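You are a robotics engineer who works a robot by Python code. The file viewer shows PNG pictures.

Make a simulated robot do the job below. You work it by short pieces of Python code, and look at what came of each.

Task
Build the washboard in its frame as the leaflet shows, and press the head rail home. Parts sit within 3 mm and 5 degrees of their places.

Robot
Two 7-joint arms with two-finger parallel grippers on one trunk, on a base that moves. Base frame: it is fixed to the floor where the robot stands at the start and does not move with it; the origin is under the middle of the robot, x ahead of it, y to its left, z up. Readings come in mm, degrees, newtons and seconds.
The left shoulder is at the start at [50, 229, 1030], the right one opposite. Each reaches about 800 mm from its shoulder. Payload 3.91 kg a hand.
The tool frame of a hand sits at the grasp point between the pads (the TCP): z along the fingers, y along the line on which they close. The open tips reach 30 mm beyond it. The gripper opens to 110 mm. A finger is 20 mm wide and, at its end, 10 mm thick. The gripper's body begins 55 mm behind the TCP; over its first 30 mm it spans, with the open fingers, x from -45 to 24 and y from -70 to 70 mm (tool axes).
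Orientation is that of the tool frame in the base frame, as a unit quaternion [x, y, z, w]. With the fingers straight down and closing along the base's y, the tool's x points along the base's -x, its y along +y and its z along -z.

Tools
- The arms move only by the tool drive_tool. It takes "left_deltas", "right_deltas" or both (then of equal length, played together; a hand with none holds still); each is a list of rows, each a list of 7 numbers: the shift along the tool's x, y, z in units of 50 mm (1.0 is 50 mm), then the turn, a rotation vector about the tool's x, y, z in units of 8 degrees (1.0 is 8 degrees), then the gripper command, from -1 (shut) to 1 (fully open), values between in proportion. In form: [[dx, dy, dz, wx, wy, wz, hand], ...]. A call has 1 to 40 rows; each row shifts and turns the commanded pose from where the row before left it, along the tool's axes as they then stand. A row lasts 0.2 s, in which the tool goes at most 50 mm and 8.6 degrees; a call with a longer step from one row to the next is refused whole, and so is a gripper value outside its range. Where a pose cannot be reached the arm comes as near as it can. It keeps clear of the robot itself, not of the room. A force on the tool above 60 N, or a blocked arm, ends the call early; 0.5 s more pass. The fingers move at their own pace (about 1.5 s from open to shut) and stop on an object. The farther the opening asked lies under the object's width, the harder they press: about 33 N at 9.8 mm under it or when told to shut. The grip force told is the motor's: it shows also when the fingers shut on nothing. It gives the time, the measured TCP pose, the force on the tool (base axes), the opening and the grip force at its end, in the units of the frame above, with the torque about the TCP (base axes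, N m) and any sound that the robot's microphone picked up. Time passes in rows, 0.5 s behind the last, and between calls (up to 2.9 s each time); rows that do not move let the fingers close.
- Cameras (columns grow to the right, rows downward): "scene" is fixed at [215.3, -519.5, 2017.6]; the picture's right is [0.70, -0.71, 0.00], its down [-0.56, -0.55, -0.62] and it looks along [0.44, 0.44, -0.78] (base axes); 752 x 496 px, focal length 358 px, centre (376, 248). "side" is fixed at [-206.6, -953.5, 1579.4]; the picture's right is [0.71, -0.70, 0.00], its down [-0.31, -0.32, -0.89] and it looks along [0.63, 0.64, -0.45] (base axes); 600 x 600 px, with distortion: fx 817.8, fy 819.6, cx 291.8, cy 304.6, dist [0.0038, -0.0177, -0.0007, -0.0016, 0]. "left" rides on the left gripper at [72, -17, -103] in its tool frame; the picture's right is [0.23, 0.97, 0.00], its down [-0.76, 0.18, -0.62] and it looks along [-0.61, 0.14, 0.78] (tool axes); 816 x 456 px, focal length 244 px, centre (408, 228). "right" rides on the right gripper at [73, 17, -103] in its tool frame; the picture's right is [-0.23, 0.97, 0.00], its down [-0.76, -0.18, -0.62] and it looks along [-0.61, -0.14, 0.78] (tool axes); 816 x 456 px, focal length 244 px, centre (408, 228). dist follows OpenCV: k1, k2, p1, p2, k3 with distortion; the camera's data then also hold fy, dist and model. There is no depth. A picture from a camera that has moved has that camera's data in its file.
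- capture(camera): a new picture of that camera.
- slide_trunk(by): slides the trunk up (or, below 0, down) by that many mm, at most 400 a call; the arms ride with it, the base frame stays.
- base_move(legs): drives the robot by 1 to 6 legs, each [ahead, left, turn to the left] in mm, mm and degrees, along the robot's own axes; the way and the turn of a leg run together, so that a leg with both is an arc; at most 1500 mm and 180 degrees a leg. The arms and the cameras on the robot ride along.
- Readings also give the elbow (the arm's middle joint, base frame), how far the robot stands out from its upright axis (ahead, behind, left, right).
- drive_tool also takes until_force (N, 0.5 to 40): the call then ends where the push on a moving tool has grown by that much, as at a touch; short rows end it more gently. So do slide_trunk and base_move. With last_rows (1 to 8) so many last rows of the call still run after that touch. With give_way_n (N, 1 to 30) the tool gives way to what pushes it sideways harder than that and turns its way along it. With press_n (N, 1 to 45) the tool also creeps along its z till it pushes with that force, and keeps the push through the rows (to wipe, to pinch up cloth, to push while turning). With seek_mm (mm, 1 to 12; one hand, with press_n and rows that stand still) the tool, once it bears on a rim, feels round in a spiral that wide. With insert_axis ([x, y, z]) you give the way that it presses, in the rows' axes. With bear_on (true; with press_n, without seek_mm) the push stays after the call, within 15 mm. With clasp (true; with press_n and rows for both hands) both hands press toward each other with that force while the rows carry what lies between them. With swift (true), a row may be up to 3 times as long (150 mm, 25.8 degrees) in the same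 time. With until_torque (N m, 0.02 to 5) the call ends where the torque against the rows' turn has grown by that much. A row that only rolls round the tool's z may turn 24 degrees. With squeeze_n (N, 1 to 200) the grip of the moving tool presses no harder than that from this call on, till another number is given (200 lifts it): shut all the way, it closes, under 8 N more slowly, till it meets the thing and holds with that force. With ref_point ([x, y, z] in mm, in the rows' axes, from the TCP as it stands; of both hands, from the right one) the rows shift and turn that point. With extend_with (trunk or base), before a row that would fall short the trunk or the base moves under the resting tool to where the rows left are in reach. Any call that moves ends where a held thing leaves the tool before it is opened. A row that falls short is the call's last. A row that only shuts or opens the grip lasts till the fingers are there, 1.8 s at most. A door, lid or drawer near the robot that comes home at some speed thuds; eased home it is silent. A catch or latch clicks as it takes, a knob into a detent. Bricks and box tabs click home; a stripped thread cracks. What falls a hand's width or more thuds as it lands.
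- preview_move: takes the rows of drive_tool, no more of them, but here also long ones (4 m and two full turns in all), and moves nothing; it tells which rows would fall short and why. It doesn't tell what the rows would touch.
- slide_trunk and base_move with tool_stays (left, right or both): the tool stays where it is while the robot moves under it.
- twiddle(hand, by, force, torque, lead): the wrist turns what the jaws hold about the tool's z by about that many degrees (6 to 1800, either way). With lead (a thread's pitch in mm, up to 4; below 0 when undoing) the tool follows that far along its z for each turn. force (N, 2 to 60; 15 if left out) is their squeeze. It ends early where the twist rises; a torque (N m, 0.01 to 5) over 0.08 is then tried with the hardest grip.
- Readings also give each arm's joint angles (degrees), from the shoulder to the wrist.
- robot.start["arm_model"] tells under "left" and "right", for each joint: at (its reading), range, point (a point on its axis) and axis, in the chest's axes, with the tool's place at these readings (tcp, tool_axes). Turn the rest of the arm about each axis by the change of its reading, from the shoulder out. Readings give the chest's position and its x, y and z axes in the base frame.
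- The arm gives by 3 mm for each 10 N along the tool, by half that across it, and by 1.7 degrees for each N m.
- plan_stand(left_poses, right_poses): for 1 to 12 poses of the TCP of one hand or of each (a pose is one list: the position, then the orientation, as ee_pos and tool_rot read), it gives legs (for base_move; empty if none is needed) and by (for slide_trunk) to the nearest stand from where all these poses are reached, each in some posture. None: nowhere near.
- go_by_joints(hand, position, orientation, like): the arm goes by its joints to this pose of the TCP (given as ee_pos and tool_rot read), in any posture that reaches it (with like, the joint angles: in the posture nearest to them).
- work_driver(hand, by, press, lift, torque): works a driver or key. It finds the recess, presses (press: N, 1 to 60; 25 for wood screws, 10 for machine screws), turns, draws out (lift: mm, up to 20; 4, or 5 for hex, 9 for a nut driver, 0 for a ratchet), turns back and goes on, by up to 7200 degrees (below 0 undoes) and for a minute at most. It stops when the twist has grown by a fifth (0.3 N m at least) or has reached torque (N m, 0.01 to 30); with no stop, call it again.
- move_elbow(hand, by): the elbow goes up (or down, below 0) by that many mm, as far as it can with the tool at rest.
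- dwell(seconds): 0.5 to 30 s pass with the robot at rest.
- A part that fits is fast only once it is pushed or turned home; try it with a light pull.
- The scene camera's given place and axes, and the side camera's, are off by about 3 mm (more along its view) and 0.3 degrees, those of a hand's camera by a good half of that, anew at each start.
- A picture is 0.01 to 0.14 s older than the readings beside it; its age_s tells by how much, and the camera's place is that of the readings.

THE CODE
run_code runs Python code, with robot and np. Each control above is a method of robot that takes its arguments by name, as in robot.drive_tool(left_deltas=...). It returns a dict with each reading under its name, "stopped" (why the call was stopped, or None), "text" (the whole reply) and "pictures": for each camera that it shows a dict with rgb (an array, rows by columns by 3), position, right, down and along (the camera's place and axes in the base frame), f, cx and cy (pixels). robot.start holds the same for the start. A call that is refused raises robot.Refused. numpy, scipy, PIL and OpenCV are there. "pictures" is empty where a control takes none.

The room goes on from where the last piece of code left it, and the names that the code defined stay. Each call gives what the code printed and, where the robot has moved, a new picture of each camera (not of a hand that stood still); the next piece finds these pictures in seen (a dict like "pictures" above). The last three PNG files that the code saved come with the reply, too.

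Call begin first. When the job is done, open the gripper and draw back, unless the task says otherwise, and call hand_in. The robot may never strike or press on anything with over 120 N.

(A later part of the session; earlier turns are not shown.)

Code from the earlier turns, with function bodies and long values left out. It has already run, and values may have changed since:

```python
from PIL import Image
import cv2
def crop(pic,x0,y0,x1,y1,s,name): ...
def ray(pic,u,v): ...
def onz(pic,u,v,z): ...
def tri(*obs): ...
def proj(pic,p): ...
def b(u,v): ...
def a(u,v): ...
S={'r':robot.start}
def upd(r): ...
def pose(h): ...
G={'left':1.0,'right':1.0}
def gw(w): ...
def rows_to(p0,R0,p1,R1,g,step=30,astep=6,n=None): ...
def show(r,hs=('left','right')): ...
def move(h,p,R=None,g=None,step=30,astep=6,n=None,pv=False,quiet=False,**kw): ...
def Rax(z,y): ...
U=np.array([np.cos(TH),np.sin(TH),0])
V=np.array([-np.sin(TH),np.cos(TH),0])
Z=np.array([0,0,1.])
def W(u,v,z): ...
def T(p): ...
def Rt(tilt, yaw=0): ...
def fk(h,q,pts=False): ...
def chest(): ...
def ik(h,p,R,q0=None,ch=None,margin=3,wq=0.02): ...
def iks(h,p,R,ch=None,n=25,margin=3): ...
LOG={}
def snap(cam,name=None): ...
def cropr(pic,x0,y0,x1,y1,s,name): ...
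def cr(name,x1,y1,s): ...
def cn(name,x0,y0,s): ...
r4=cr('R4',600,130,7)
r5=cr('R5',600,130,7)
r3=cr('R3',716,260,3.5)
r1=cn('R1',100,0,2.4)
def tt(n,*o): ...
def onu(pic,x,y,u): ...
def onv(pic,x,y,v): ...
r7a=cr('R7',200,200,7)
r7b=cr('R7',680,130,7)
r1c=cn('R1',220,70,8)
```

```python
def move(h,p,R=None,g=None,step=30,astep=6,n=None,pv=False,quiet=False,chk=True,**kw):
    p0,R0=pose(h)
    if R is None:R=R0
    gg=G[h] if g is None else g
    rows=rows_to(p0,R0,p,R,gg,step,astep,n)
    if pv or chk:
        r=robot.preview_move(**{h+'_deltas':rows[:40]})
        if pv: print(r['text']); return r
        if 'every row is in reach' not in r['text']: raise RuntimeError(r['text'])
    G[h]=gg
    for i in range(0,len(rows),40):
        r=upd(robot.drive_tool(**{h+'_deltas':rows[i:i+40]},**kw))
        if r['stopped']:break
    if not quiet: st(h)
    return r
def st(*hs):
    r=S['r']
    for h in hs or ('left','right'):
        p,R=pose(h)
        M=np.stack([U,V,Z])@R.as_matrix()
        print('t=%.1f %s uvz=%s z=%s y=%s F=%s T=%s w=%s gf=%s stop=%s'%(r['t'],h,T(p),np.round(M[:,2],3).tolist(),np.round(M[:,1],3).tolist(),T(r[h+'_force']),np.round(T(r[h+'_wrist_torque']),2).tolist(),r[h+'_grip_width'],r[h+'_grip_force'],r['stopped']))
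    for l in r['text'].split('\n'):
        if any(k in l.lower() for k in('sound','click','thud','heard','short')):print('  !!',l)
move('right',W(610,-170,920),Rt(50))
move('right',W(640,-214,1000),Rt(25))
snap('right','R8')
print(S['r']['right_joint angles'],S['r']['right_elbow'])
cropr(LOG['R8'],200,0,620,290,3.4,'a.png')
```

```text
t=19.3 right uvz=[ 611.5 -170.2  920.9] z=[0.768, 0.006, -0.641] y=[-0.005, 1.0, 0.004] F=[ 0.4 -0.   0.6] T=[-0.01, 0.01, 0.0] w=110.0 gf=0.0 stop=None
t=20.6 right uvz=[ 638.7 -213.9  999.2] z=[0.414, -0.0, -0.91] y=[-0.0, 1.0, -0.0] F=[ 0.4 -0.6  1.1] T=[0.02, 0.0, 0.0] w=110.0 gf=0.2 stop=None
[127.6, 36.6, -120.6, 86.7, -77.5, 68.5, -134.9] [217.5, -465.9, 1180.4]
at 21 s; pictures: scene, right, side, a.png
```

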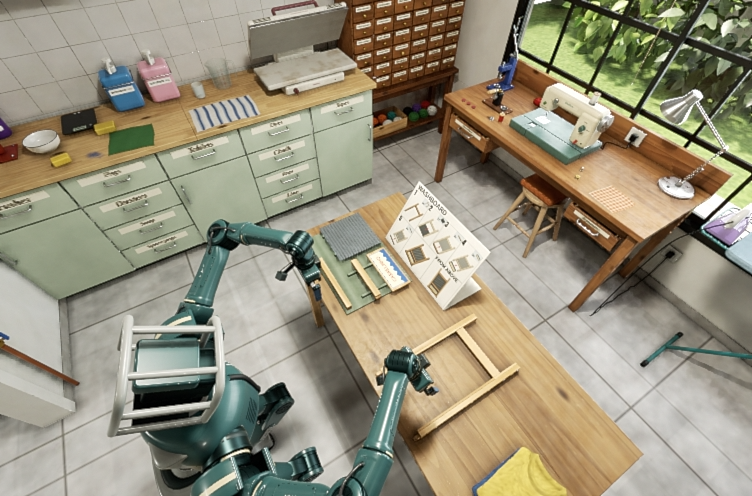

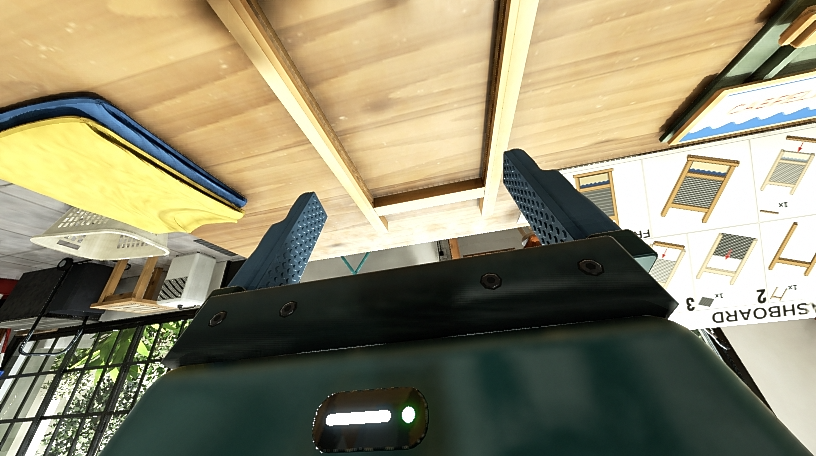

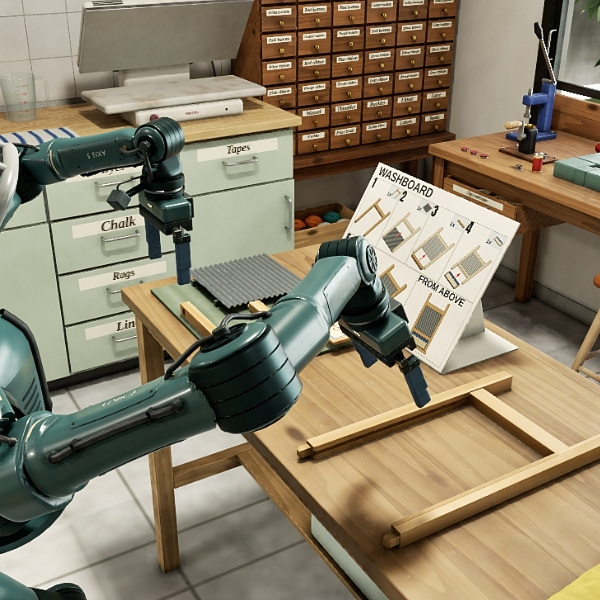

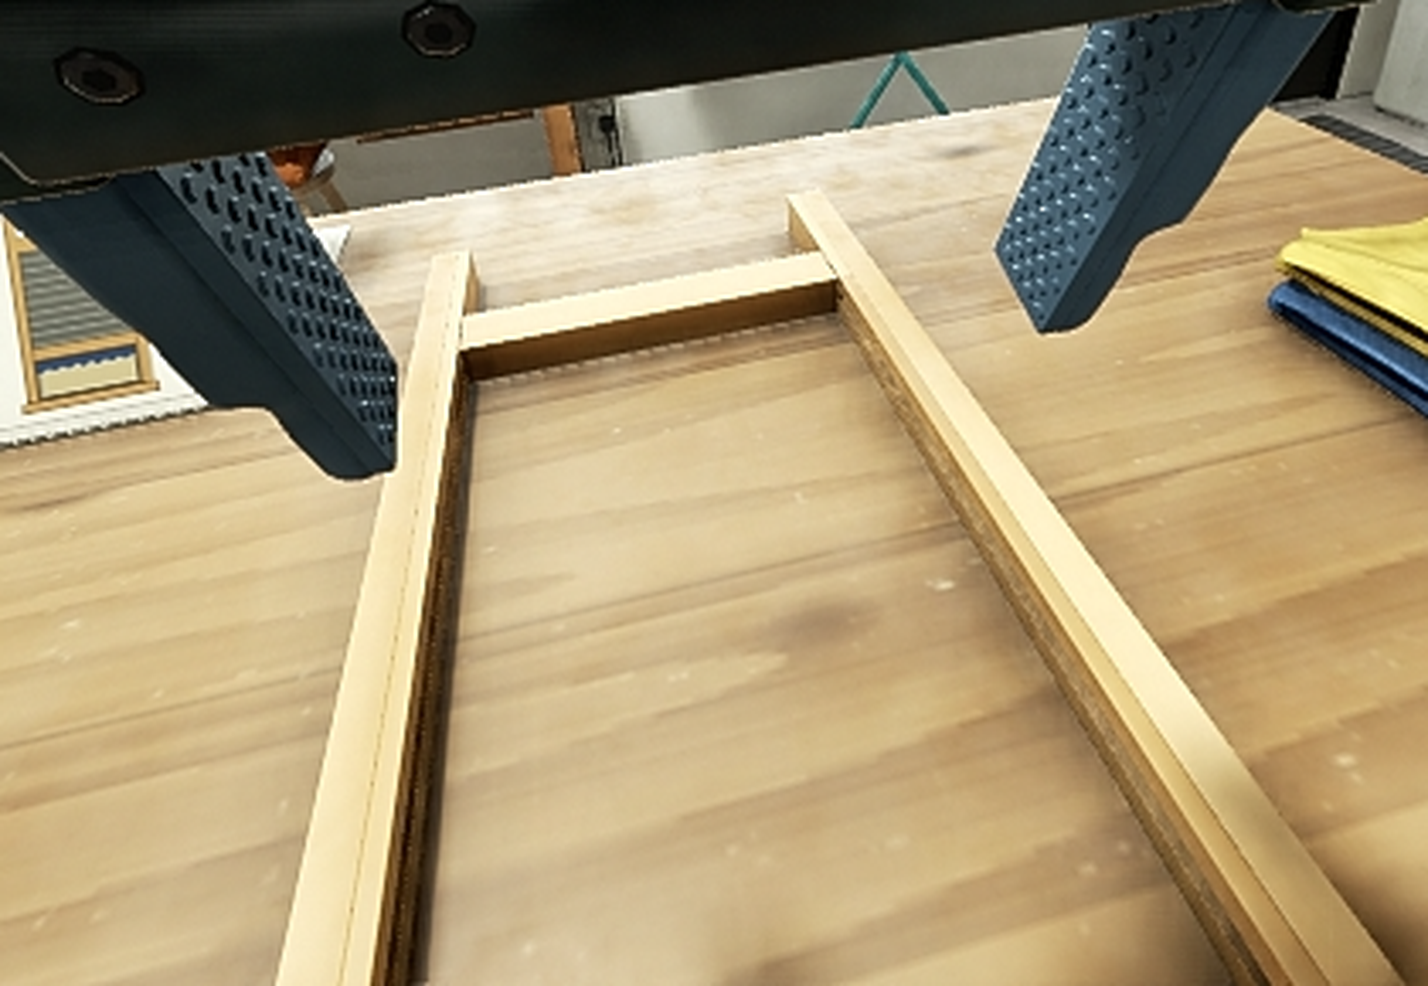

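```python
def rect(pic,O,A,B,a0,a1,b0,b1,s,name=None,grid=20,lab=True):
    # image x runs along A from a0 to a1, image y along B from b0 to b1
    w=int(abs(a1-a0)*s);h=int(abs(b1-b0)*s)
    aa=a0+np.sign(a1-a0)*(np.arange(w)+.5)/s;bb=b0+np.sign(b1-b0)*(np.arange(h)+.5)/s
    pts=np.array(O)+aa[None,:,None]*A+bb[:,None,None]*B
    uv=proj(pic,pts.reshape(-1,3)).reshape(h,w,2)-0.5
    im=cv2.remap(pic['rgb'],uv[...,0].astype('f4'),uv[...,1].astype('f4'),cv2.INTER_CUBIC)
    if name is None: return im
    ov=im.copy()
    for x in np.arange(np.ceil(min(a0,a1)/grid)*grid,max(a0,a1),grid):
        X=int(abs(x-a0)*s);cv2.line(ov,(X,0),(X,h),(0,255,255),1)
    for y in np.arange(np.ceil(min(b0,b1)/grid)*grid,max(b0,b1),grid):
        Y=int(abs(y-b0)*s);cv2.line(ov,(0,Y),(w,Y),(0,255,255),1)
    im=cv2.addWeighted(ov,.35,im,.65,0)
    for x in np.arange(np.ceil(min(a0,a1)/grid)*grid,max(a0,a1),grid):
        cv2.putText(im,'%d'%x,(int(abs(x-a0)*s)+1,12),0,.4,(255,0,0),1)
    for y in np.arange(np.ceil(min(b0,b1)/grid)*grid,max(b0,b1),grid):
        cv2.putText(im,'%d'%y,(1,int(abs(y-b0)*s)-2),0,.4,(255,0,0),1)
    Image.fromarray(im).save(name);return im
def ortho(pic,z,u0,u1,v0,v1,s,name=None,grid=20): return rect(pic,Z*z,V,U,v1,v0,u1,u0,s,name,grid)
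ortho(LOG['R8'],824,540,1020,-380,-60,2.4,'a.png')
move('right',W(590,-214,880),Rt(0),g=-1)
move('right',W(590,-214,842),Rt(0),step=15)
r=move('right',W(590,-214,820),Rt(0),step=1,until_force=2.5)
r=upd(robot.dwell(seconds=0.6));st('right')
```

```text
t=22.1 right uvz=[ 590.7 -213.1  878.8] z=[0.002, 0.0, -1.0] y=[0.0, 1.0, 0.0] F=[ 0.5 -0.6  0.2] T=[0.01, 0.01, 0.01] w=3.7 gf=0.0 stop=None
t=23.1 right uvz=[ 589.6 -214.5  841.6] z=[0.002, 0.0, -1.0] y=[0.002, 1.0, 0.0] F=[ 0.8 -0.7  0. ] T=[0.03, 0.01, -0.06] w=0.0 gf=26.1 stop=None
t=26.6 right uvz=[ 589.1 -214.5  829.7] z=[0.002, 0.0, -1.0] y=[0.0, 1.0, 0.0] F=[-0.6  0.  -0.8] T=[0.0, 0.0, 0.04] w=0.0 gf=25.7 stop=stopped in row 15 (right hand): the force on the tool changed by as much as was asked; the commanded pose now lies on the row's line, as far along as the tool got
t=27.2 right uvz=[ 589.1 -214.4  829.7] z=[0.002, 0.0, -1.0] y=[0.0, 1.0, 0.0] F=[-0.2  0.7  0.4] T=[-0.01, -0.04, -0.01] w=0.0 gf=25.7 stop=None
at 27 s; pictures: scene, right, side, a.png
```

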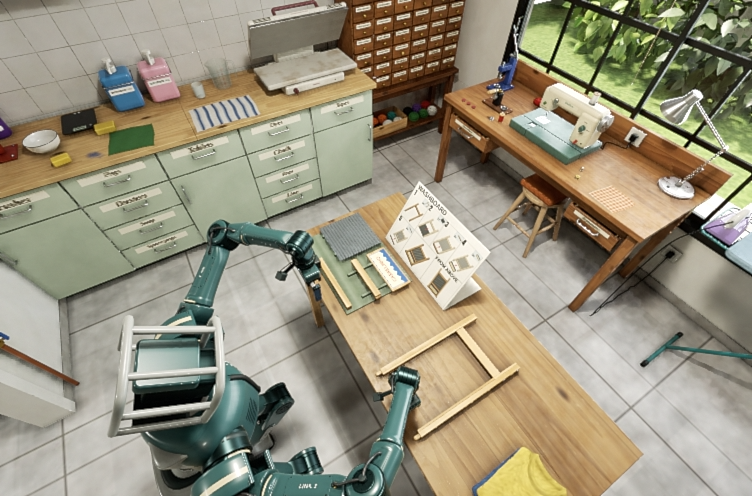

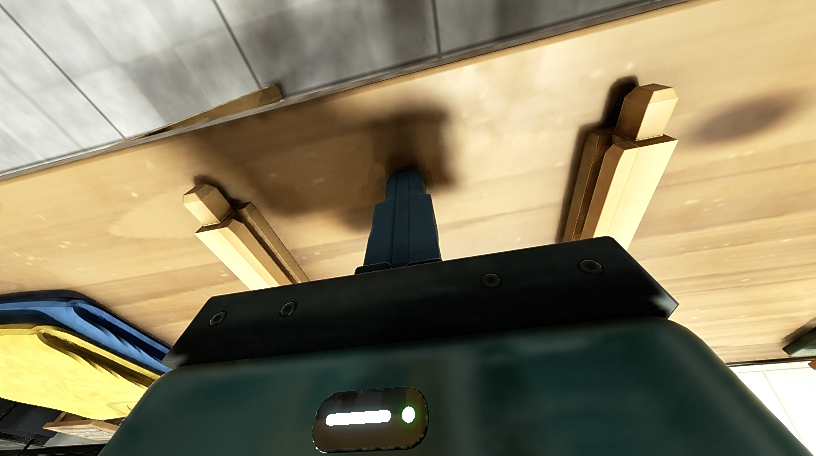

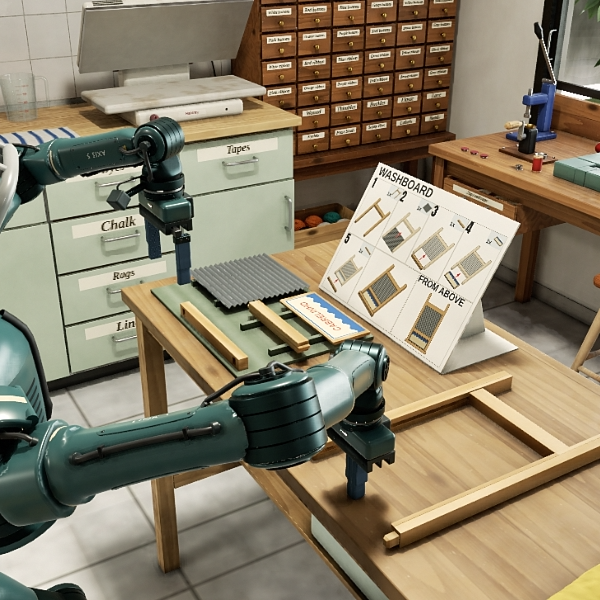

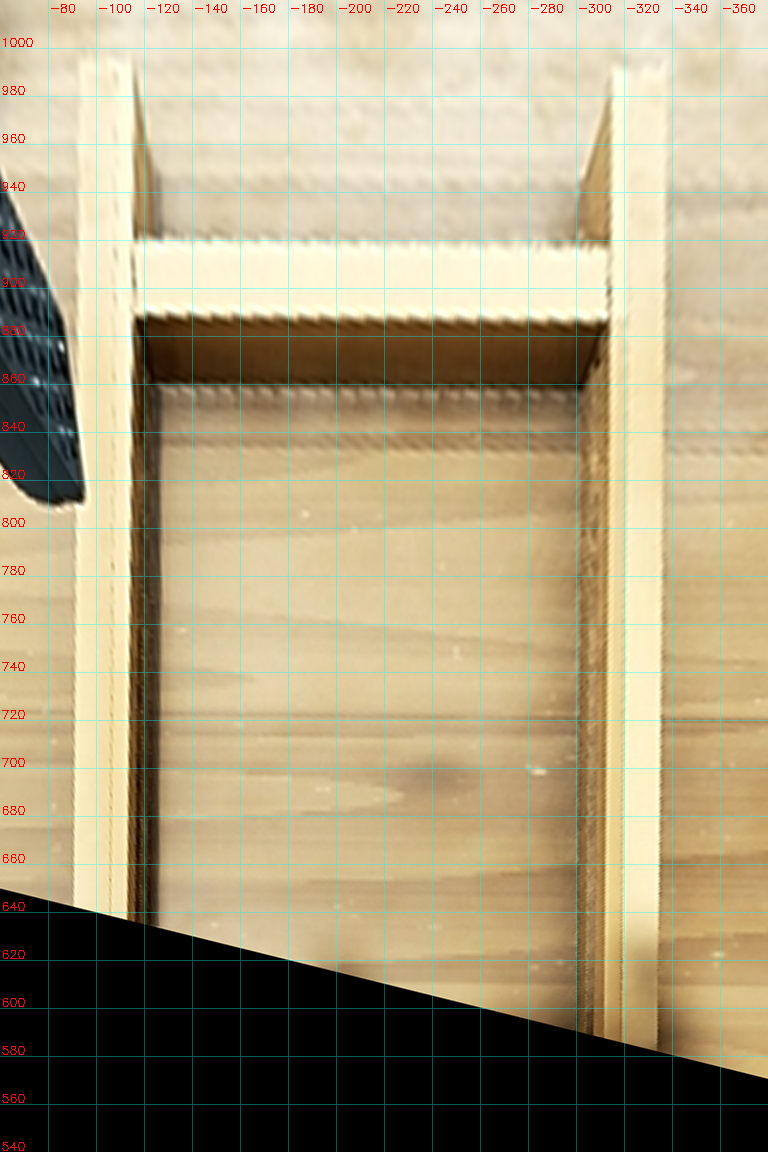

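```python
snap('right','R9')
move('right',W(590,-214,900),Rt(0),g=1)
snap('right','R10')
move('right',W(440,-260,1030),Rt(0))
def basepose():
    x,y,hd=S['r']['robot x, y, heading'];return T([x,y,0])[:2],hd
def base_to(u,v,hd=-14,**kw):
    x,y,h0=S['r']['robot x, y, heading'];d=W(u,v,0)[:2]-[x,y];c,s=np.cos(np.radians(h0)),np.sin(np.radians(h0))
    legs=[[float(c*d[0]+s*d[1]),float(-s*d[0]+c*d[1]),0]]
    if abs(hd-h0)>1: legs.append([0,0,float(hd-h0)])
    r=upd(robot.base_move(legs=legs,**kw));print('base',basepose(),r['stopped'],r['stands out']);return r
base_to(150,170)
st()
```

```text
t=28.2 right uvz=[ 591.7 -213.5  900.7] z=[-0.006, -0.001, -1.0] y=[0.0, 1.0, -0.001] F=[-0.1  0.3 -0.5] T=[-0.01, -0.0, 0.02] w=69.1 gf=1.4 stop=None
t=30.5 right uvz=[ 438.1 -261.  1029.2] z=[0.004, -0.001, -1.0] y=[-0.002, 1.0, -0.002] F=[ 0.3 -0.3  0.1] T=[-0.0, 0.02, -0.01] w=110.2 gf=0.0 stop=None
base (array([146. , 172.4]), -13.6) None [478.0, 295.0, 491.0, 547.0]
t=32.9 left uvz=[ 578.5  374.5 1049. ] z=[0.006, 0.001, -1.0] y=[-0.006, 1.0, 0.001] F=[ 0.6 -0.2  0. ] T=[0.01, 0.04, 0.01] w=110.0 gf=0.1 stop=None
t=32.9 right uvz=[ 526.3  -87.7 1028.4] z=[0.002, -0.002, -1.0] y=[-0.002, 1.0, -0.002] F=[ 0.9 -0.1 -0.5] T=[0.03, -0.0, 0.0] w=110.2 gf=0.0 stop=None
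at 33 s; pictures: scene, right, left, side
```

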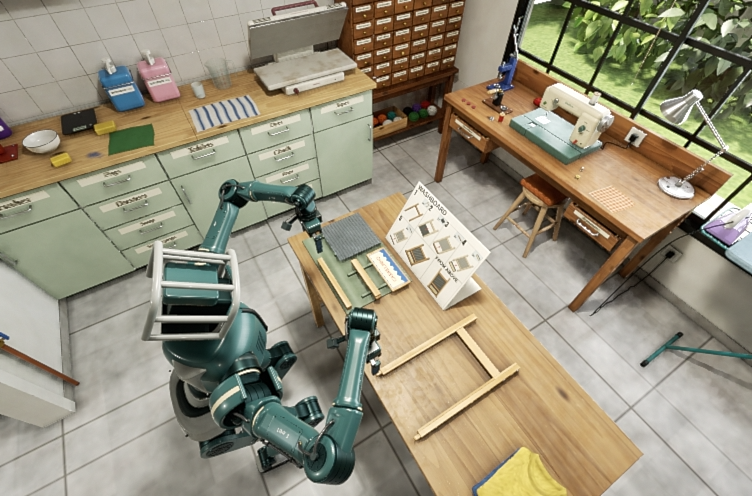

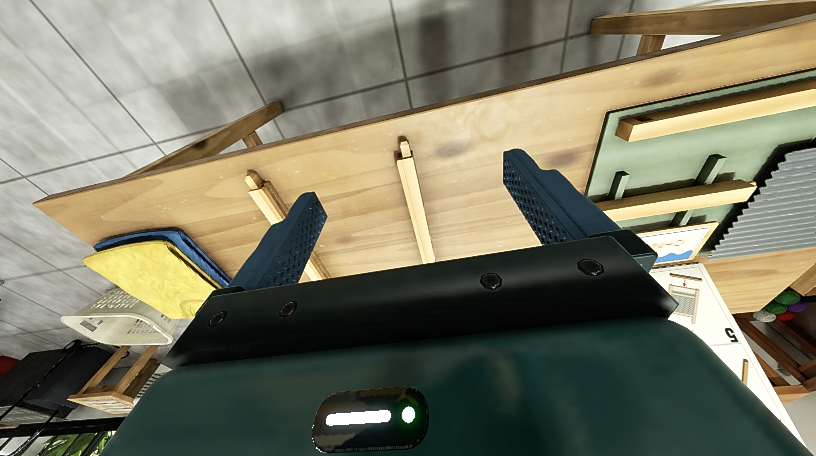

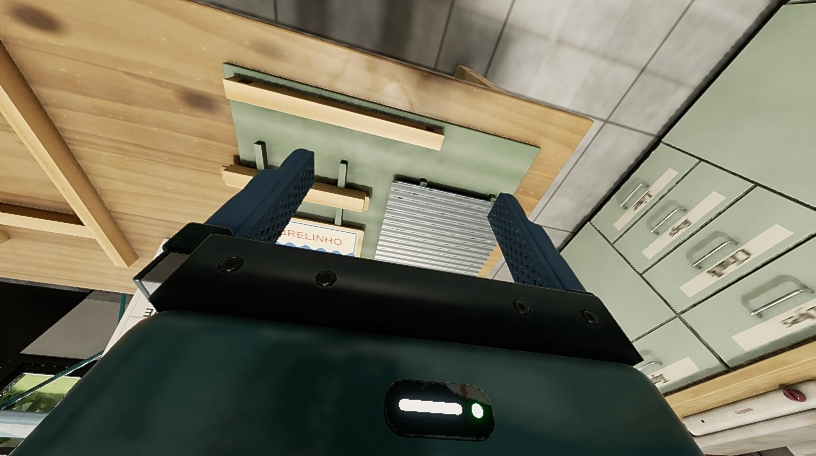

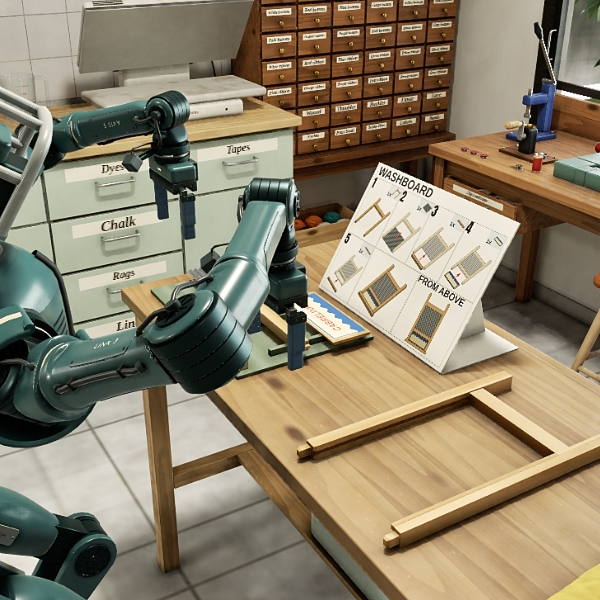

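```python
snap('left','L3')
move('left',W(660,465,930),Rt(10,15));snap('left','L4')
move('left',W(650,465,880),Rt(40,5));snap('left','L5')
move('left',W(640,300,930),Rt(5,15));snap('left','L6')
move('left',W(640,300,950),Rt(0,90));snap('left','L7')
move('left',W(640,300,930),Rt(0,170));snap('left','L8')
cropr(LOG['L4'],100,0,716,290,2.4,'a.png')
cropr(LOG['L5'],100,0,716,290,2.4,'b.png')
cropr(LOG['L8'],100,0,716,290,2.4,'c.png')
print(S['r']['left_joint angles'])
```

```text
t=34.5 left uvz=[659.2 466.  929.4] z=[0.167, 0.047, -0.985] y=[-0.256, 0.967, 0.003] F=[0.4 0.8 0.2] T=[-0.02, -0.03, 0.0] w=110.0 gf=0.1 stop=None
t=36.1 left uvz=[650.2 463.5 879.8] z=[0.639, 0.053, -0.767] y=[-0.086, 0.996, -0.002] F=[-0.6 -0.  -0.2] T=[0.04, -0.04, 0.05] w=110.0 gf=0.0 stop=None
t=37.9 left uvz=[640.2 299.7 931.1] z=[0.082, 0.019, -0.996] y=[-0.267, 0.964, -0.003] F=[ 0.2  0.5 -0.2] T=[-0.01, -0.01, 0.03] w=110.0 gf=0.1 stop=None
t=40.9 left uvz=[640.8 299.4 948.6] z=[0.001, 0.002, -1.0] y=[-1.0, 0.004, -0.001] F=[0.9 0.6 0.6] T=[0.0, 0.0, -0.01] w=110.0 gf=0.1 stop=None
t=44.1 left uvz=[639.3 302.  930.8] z=[0.0, 0.0, -1.0] y=[-0.174, -0.985, 0.0] F=[ 0.6 -0.2  0.2] T=[-0.01, 0.01, -0.03] w=110.0 gf=0.1 stop=None
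[113.8, 29.2, -107.5, 89.0, -69.1, 85.4, 45.4]
at 44 s; pictures: scene, left, side, a.png, b.png, c.png
```

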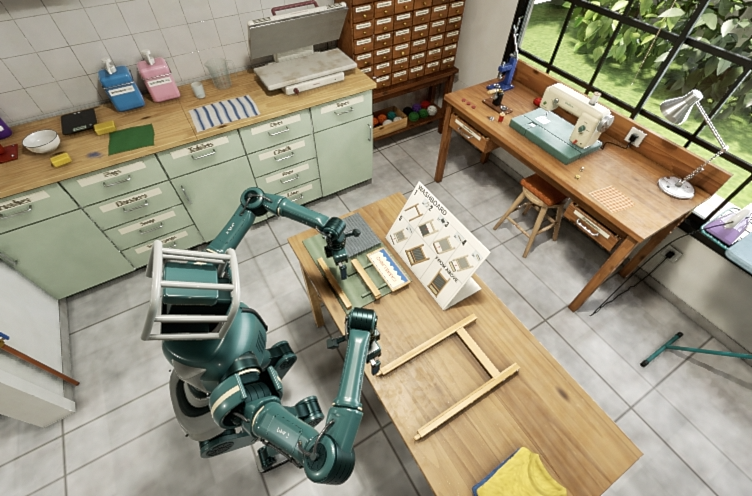

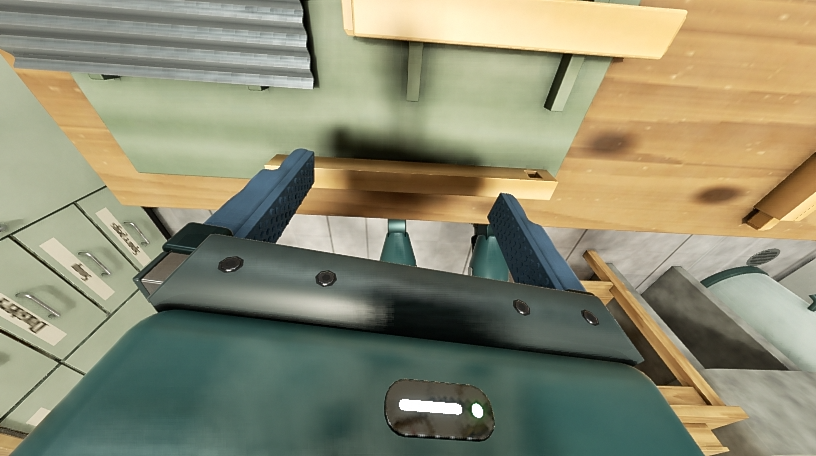

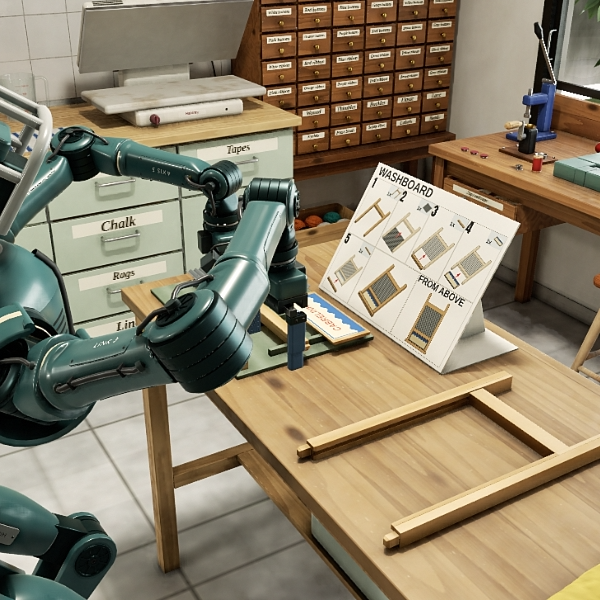

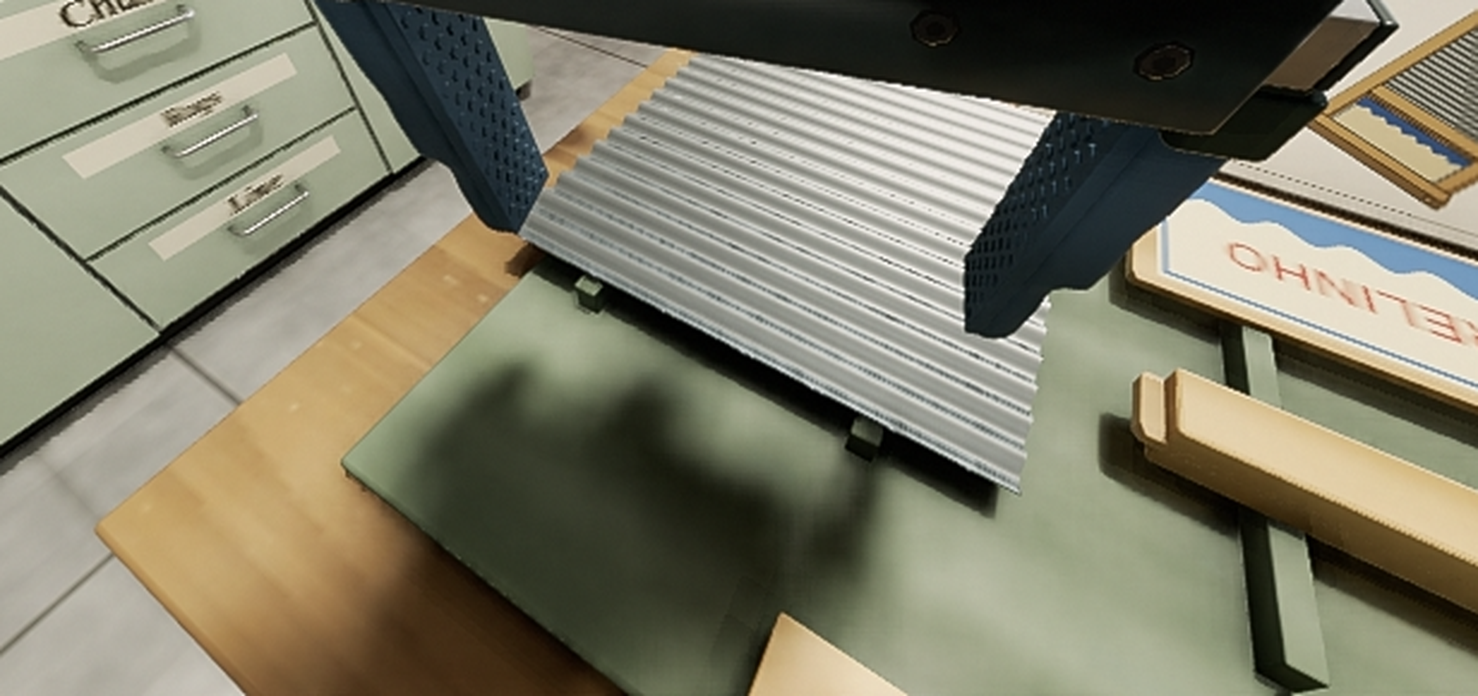

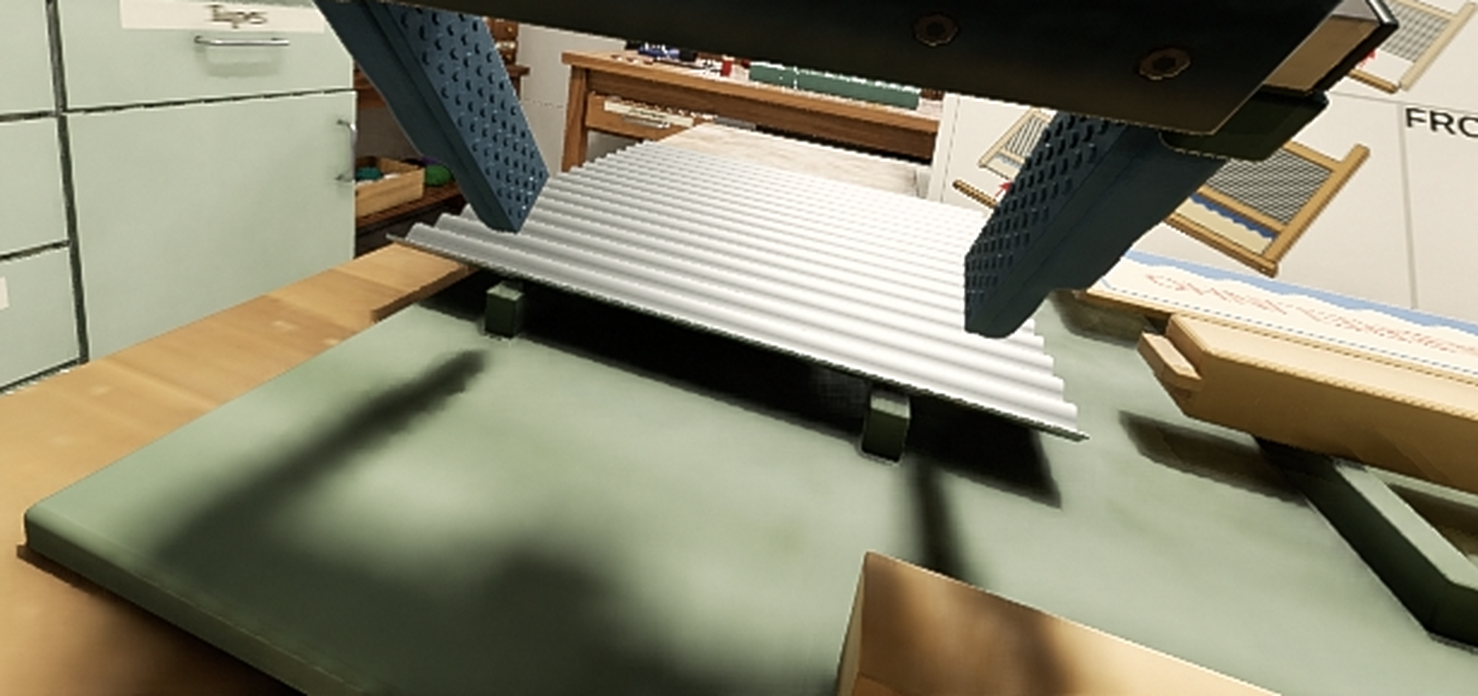

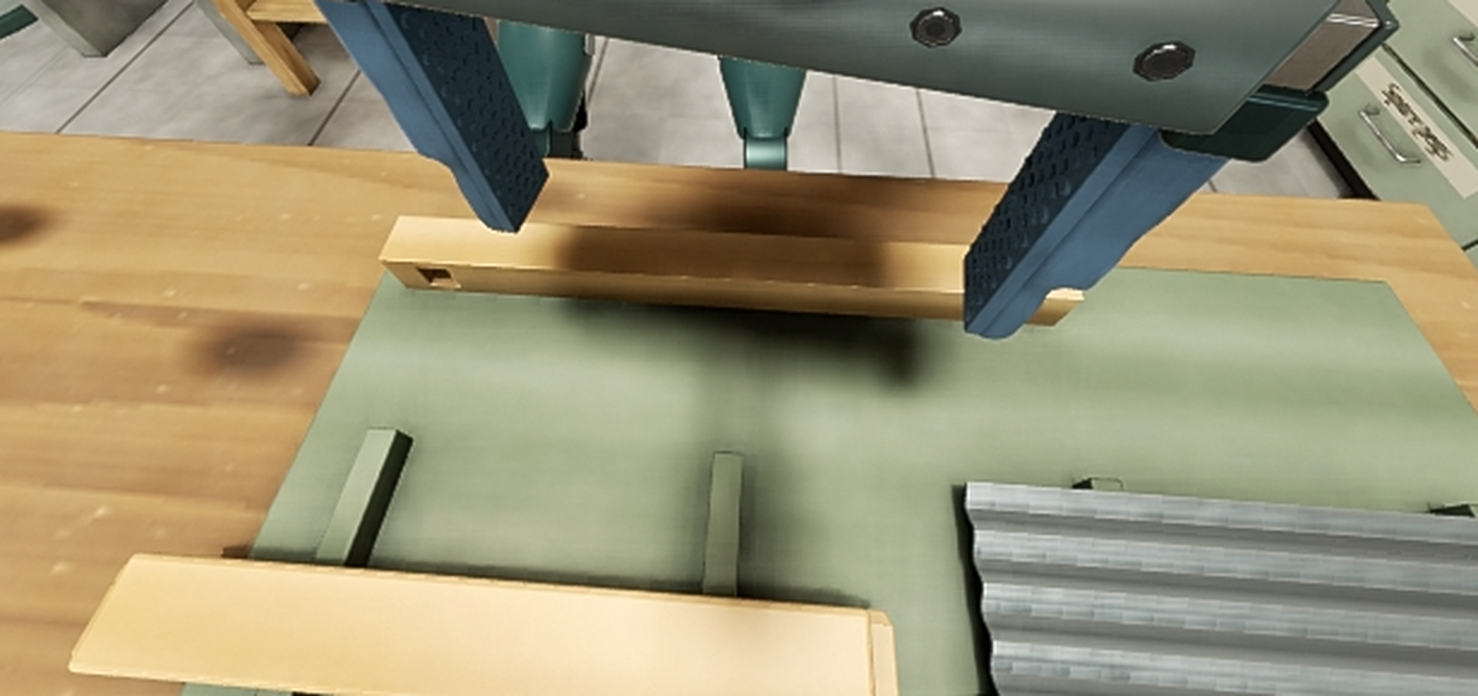

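```python
l4=cr('L4',716,290,2.4);l5=cr('L5',716,290,2.4);l8=cr('L8',716,290,2.4);l1=cn('L1',220,0,3.5)
tt('mat NL',l4(343,460),l5(27,513),l8(1387,282),l1(1440,518))
tt('table NL',l4(97,525),l8(1425,205),(LOG['L1'],710,126))
tt('plate NR',l4(1021,492),l5(1088,437),l8(966,483),l1(797,565))
tt('head FL',l4(781,613),l5(868,552),l8(1083,298),l1(1048,492))
tt('batten R bot',l4(872,460),l5(897,461),l1(926,563))
tt('batten R top',l4(874,441),l5(900,422),l8(1089,479))
tt('batten L top',l4(593,296),l5(515,298))
ortho(LOG['L3'],826,520,900,100,630,2.6,'a.png')
crop(LOG['L8'],490,155,570,205,14,'b.png')
crop(LOG['L7'],100,0,716,290,2.4,'c.png')
```

```text
mat NL [587.6 572.9 804.3] [1.1, 1.0, 1.4, 1.8]
table NL [537.8 632.  791.9] [0.8, 1.6, 1.0]
plate NR [676.8 373.1 827. ] [0.5, 0.4, 1.1, 0.7]
head FL [614.9 425.1 833. ] [0.6, 1.0, 1.4, 1.3]
batten R bot [665.1 416.6 816.7] [3.4, 2.4, 2.6]
batten R top [672.9 416.3 819.4] [0.1, 0.2, 0.1]
batten L top [670.5 529.1 823.9] [0.0, 0.0]
at 44 s; pictures: a.png, b.png, c.png
```

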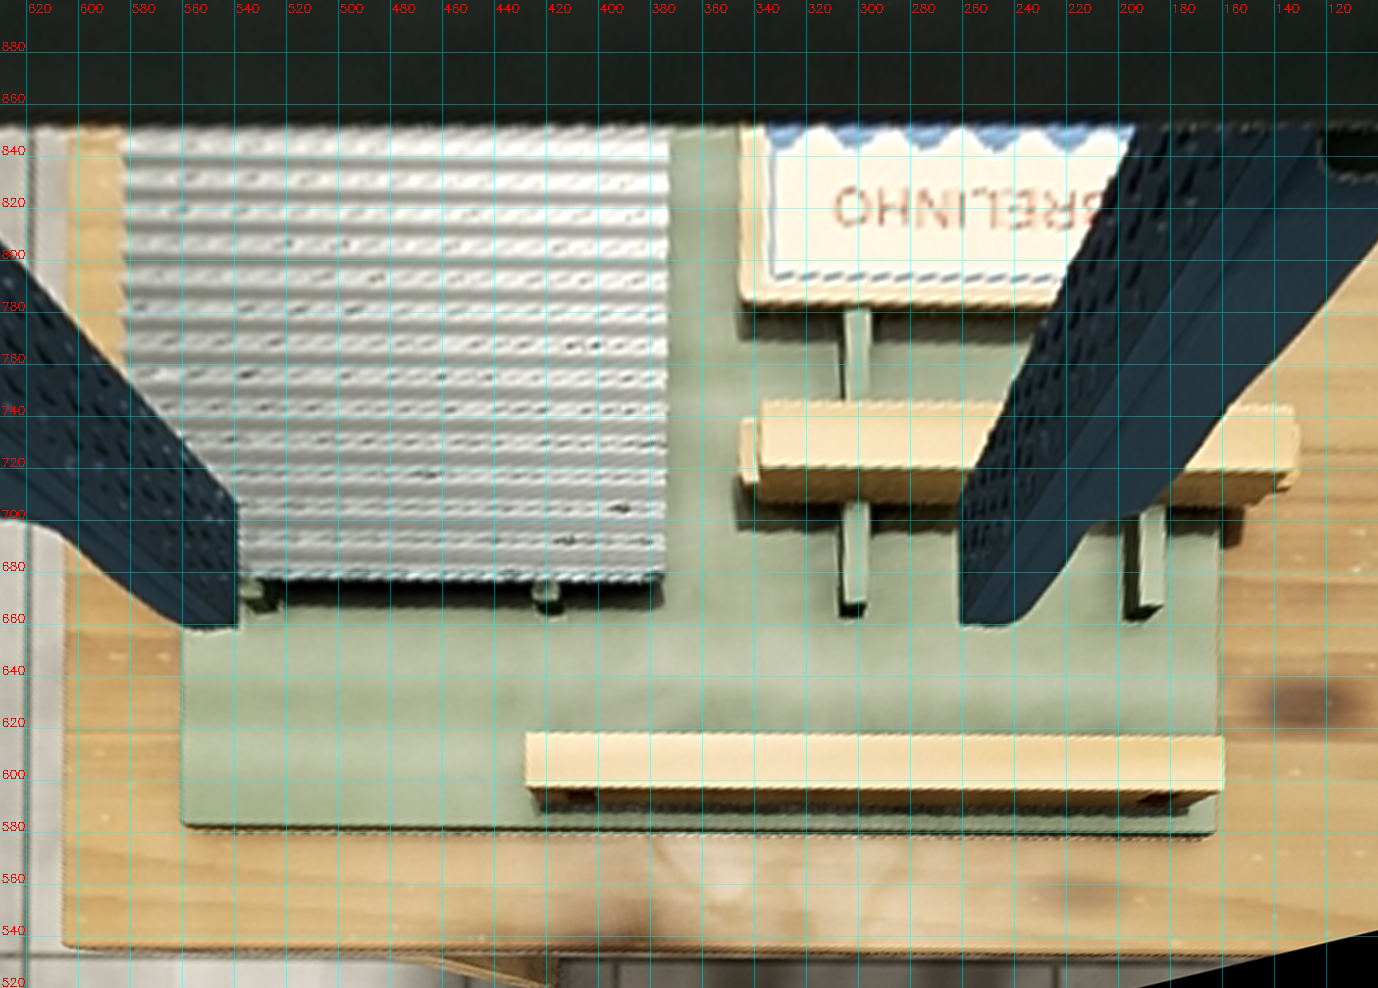

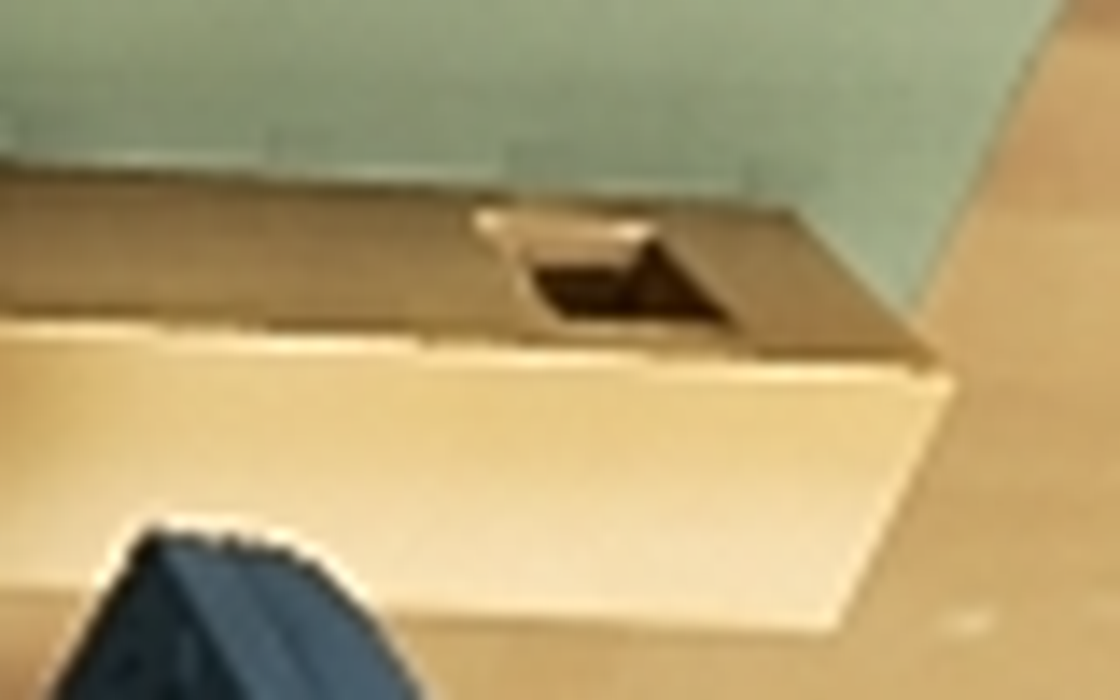

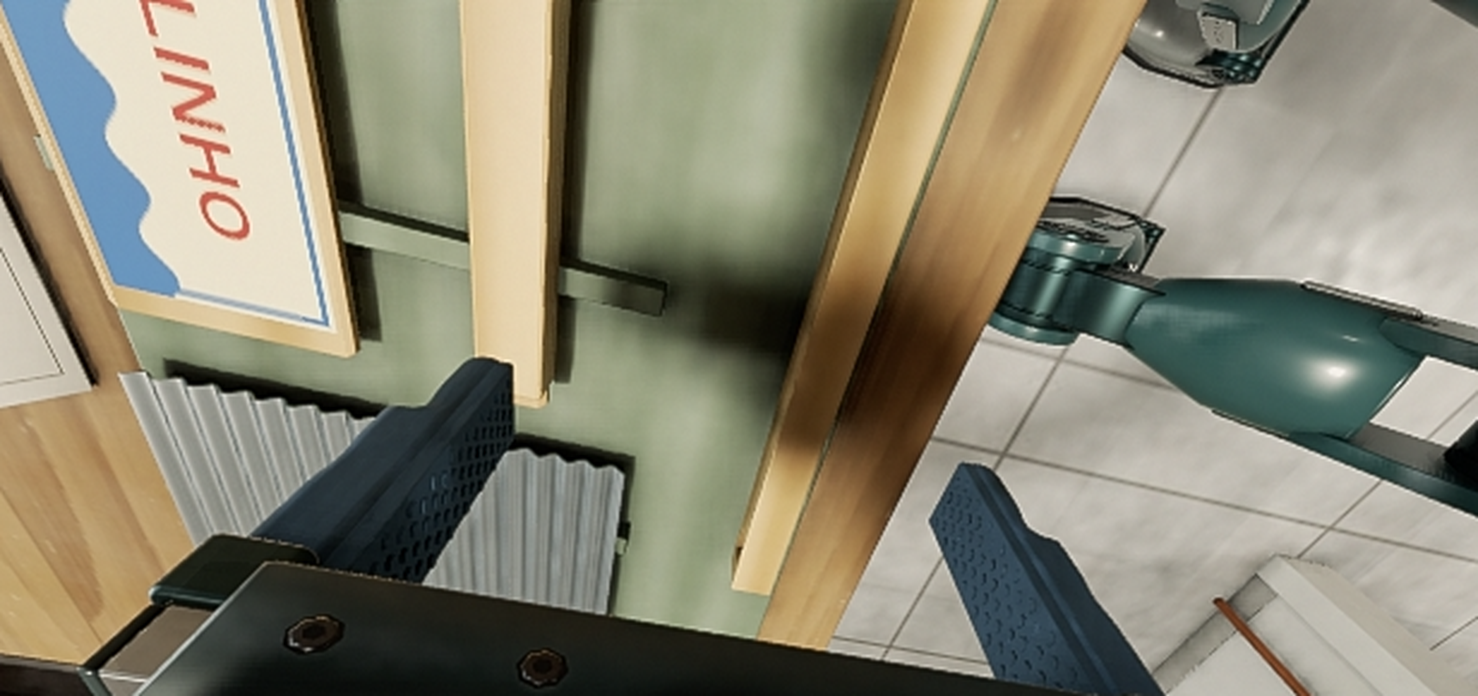

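```python
p,R=pose('left');M=R.as_matrix()
pic=snap('left')
rect(pic,p+M[:,0]*10,M[:,1],M[:,2],-90,90,40,-65,7,'a.png',grid=10)
rect(LOG['L5'],U*672.5,V,Z,600,360,850,790,6,'b.png',grid=10)
ortho(LOG['L4'],824,650,890,360,600,5,'c.png')
```

```text
at 44 s; pictures: a.png, b.png, c.png
```

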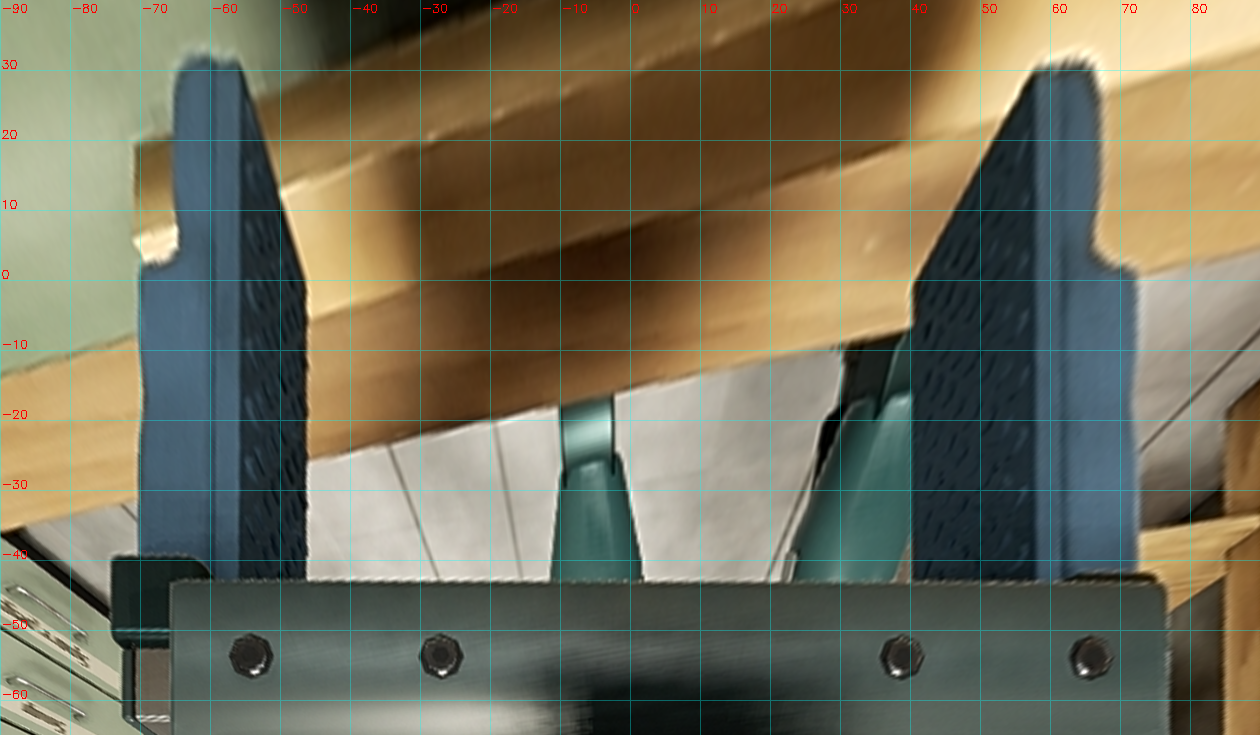

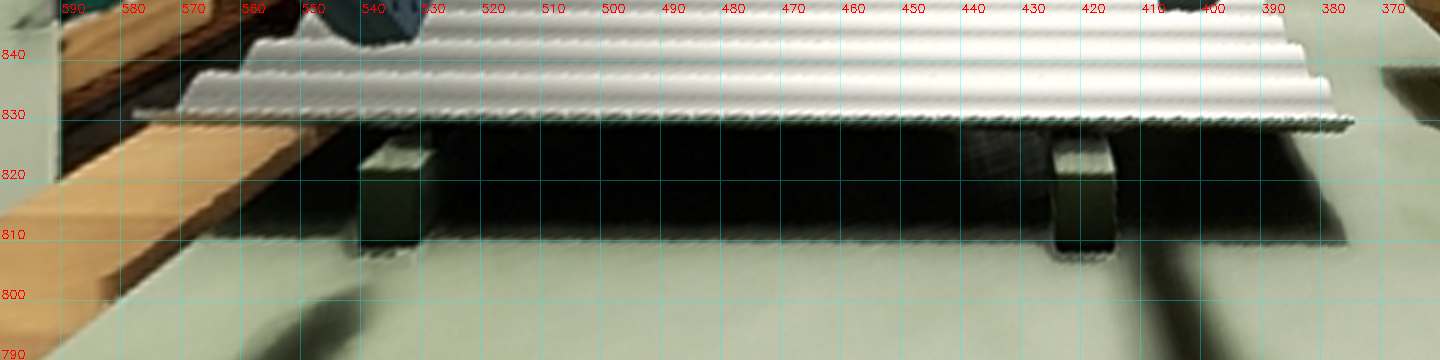

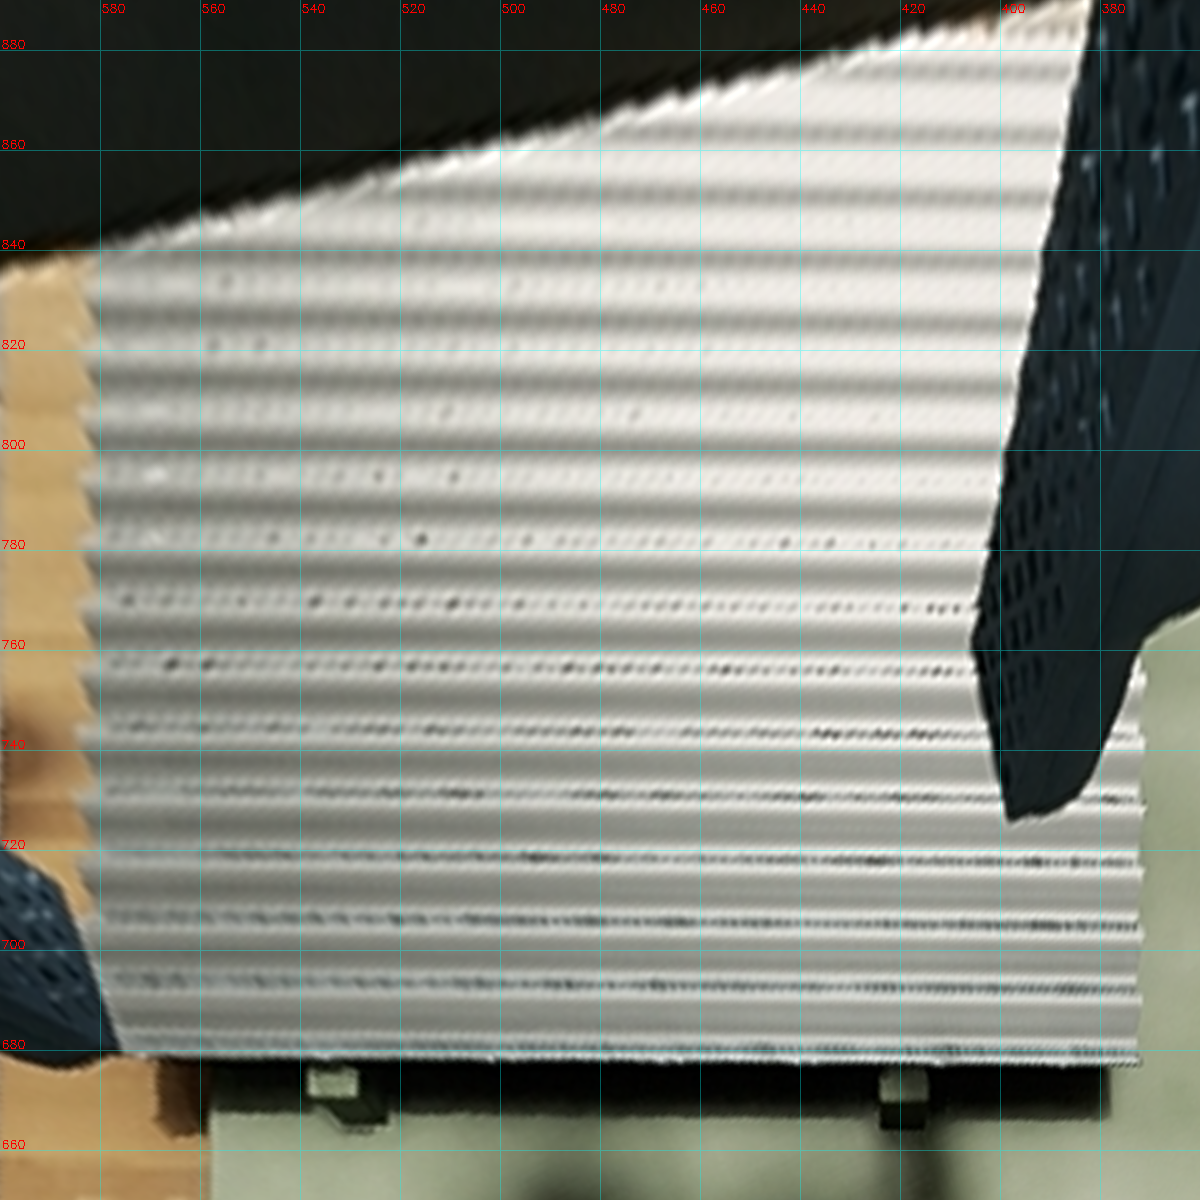

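```python
def grip(h,w,wait=2,**kw):
    G[h]=gw(w)
    r=upd(robot.drive_tool(**{h+'_deltas':[[0,0,0,0,0,0,G[h]]]*(1+wait)},**kw));st(h);return r
move('left',W(604.5,294,900),Rt(0,89.6),g=gw(55))
move('left',W(604.5,294,870),Rt(0,89.6),step=15)
snap('left','L9')
ortho(LOG['L9'],834,560,660,200,440,5,'a.png',grid=10)
```

```text
t=47.2 left uvz=[604.1 292.6 899.9] z=[0.006, 0.001, -1.0] y=[-1.0, 0.007, -0.006] F=[ 0.1 -0.4  0.9] T=[-0.0, 0.01, -0.02] w=54.6 gf=0.0 stop=None
t=47.9 left uvz=[605.4 294.  869.5] z=[-0.001, 0.008, -1.0] y=[-1.0, 0.004, 0.001] F=[-0.1  1.   0. ] T=[0.01, 0.02, -0.01] w=54.6 gf=0.0 stop=None
at 48 s; pictures: scene, left, side, a.png
```

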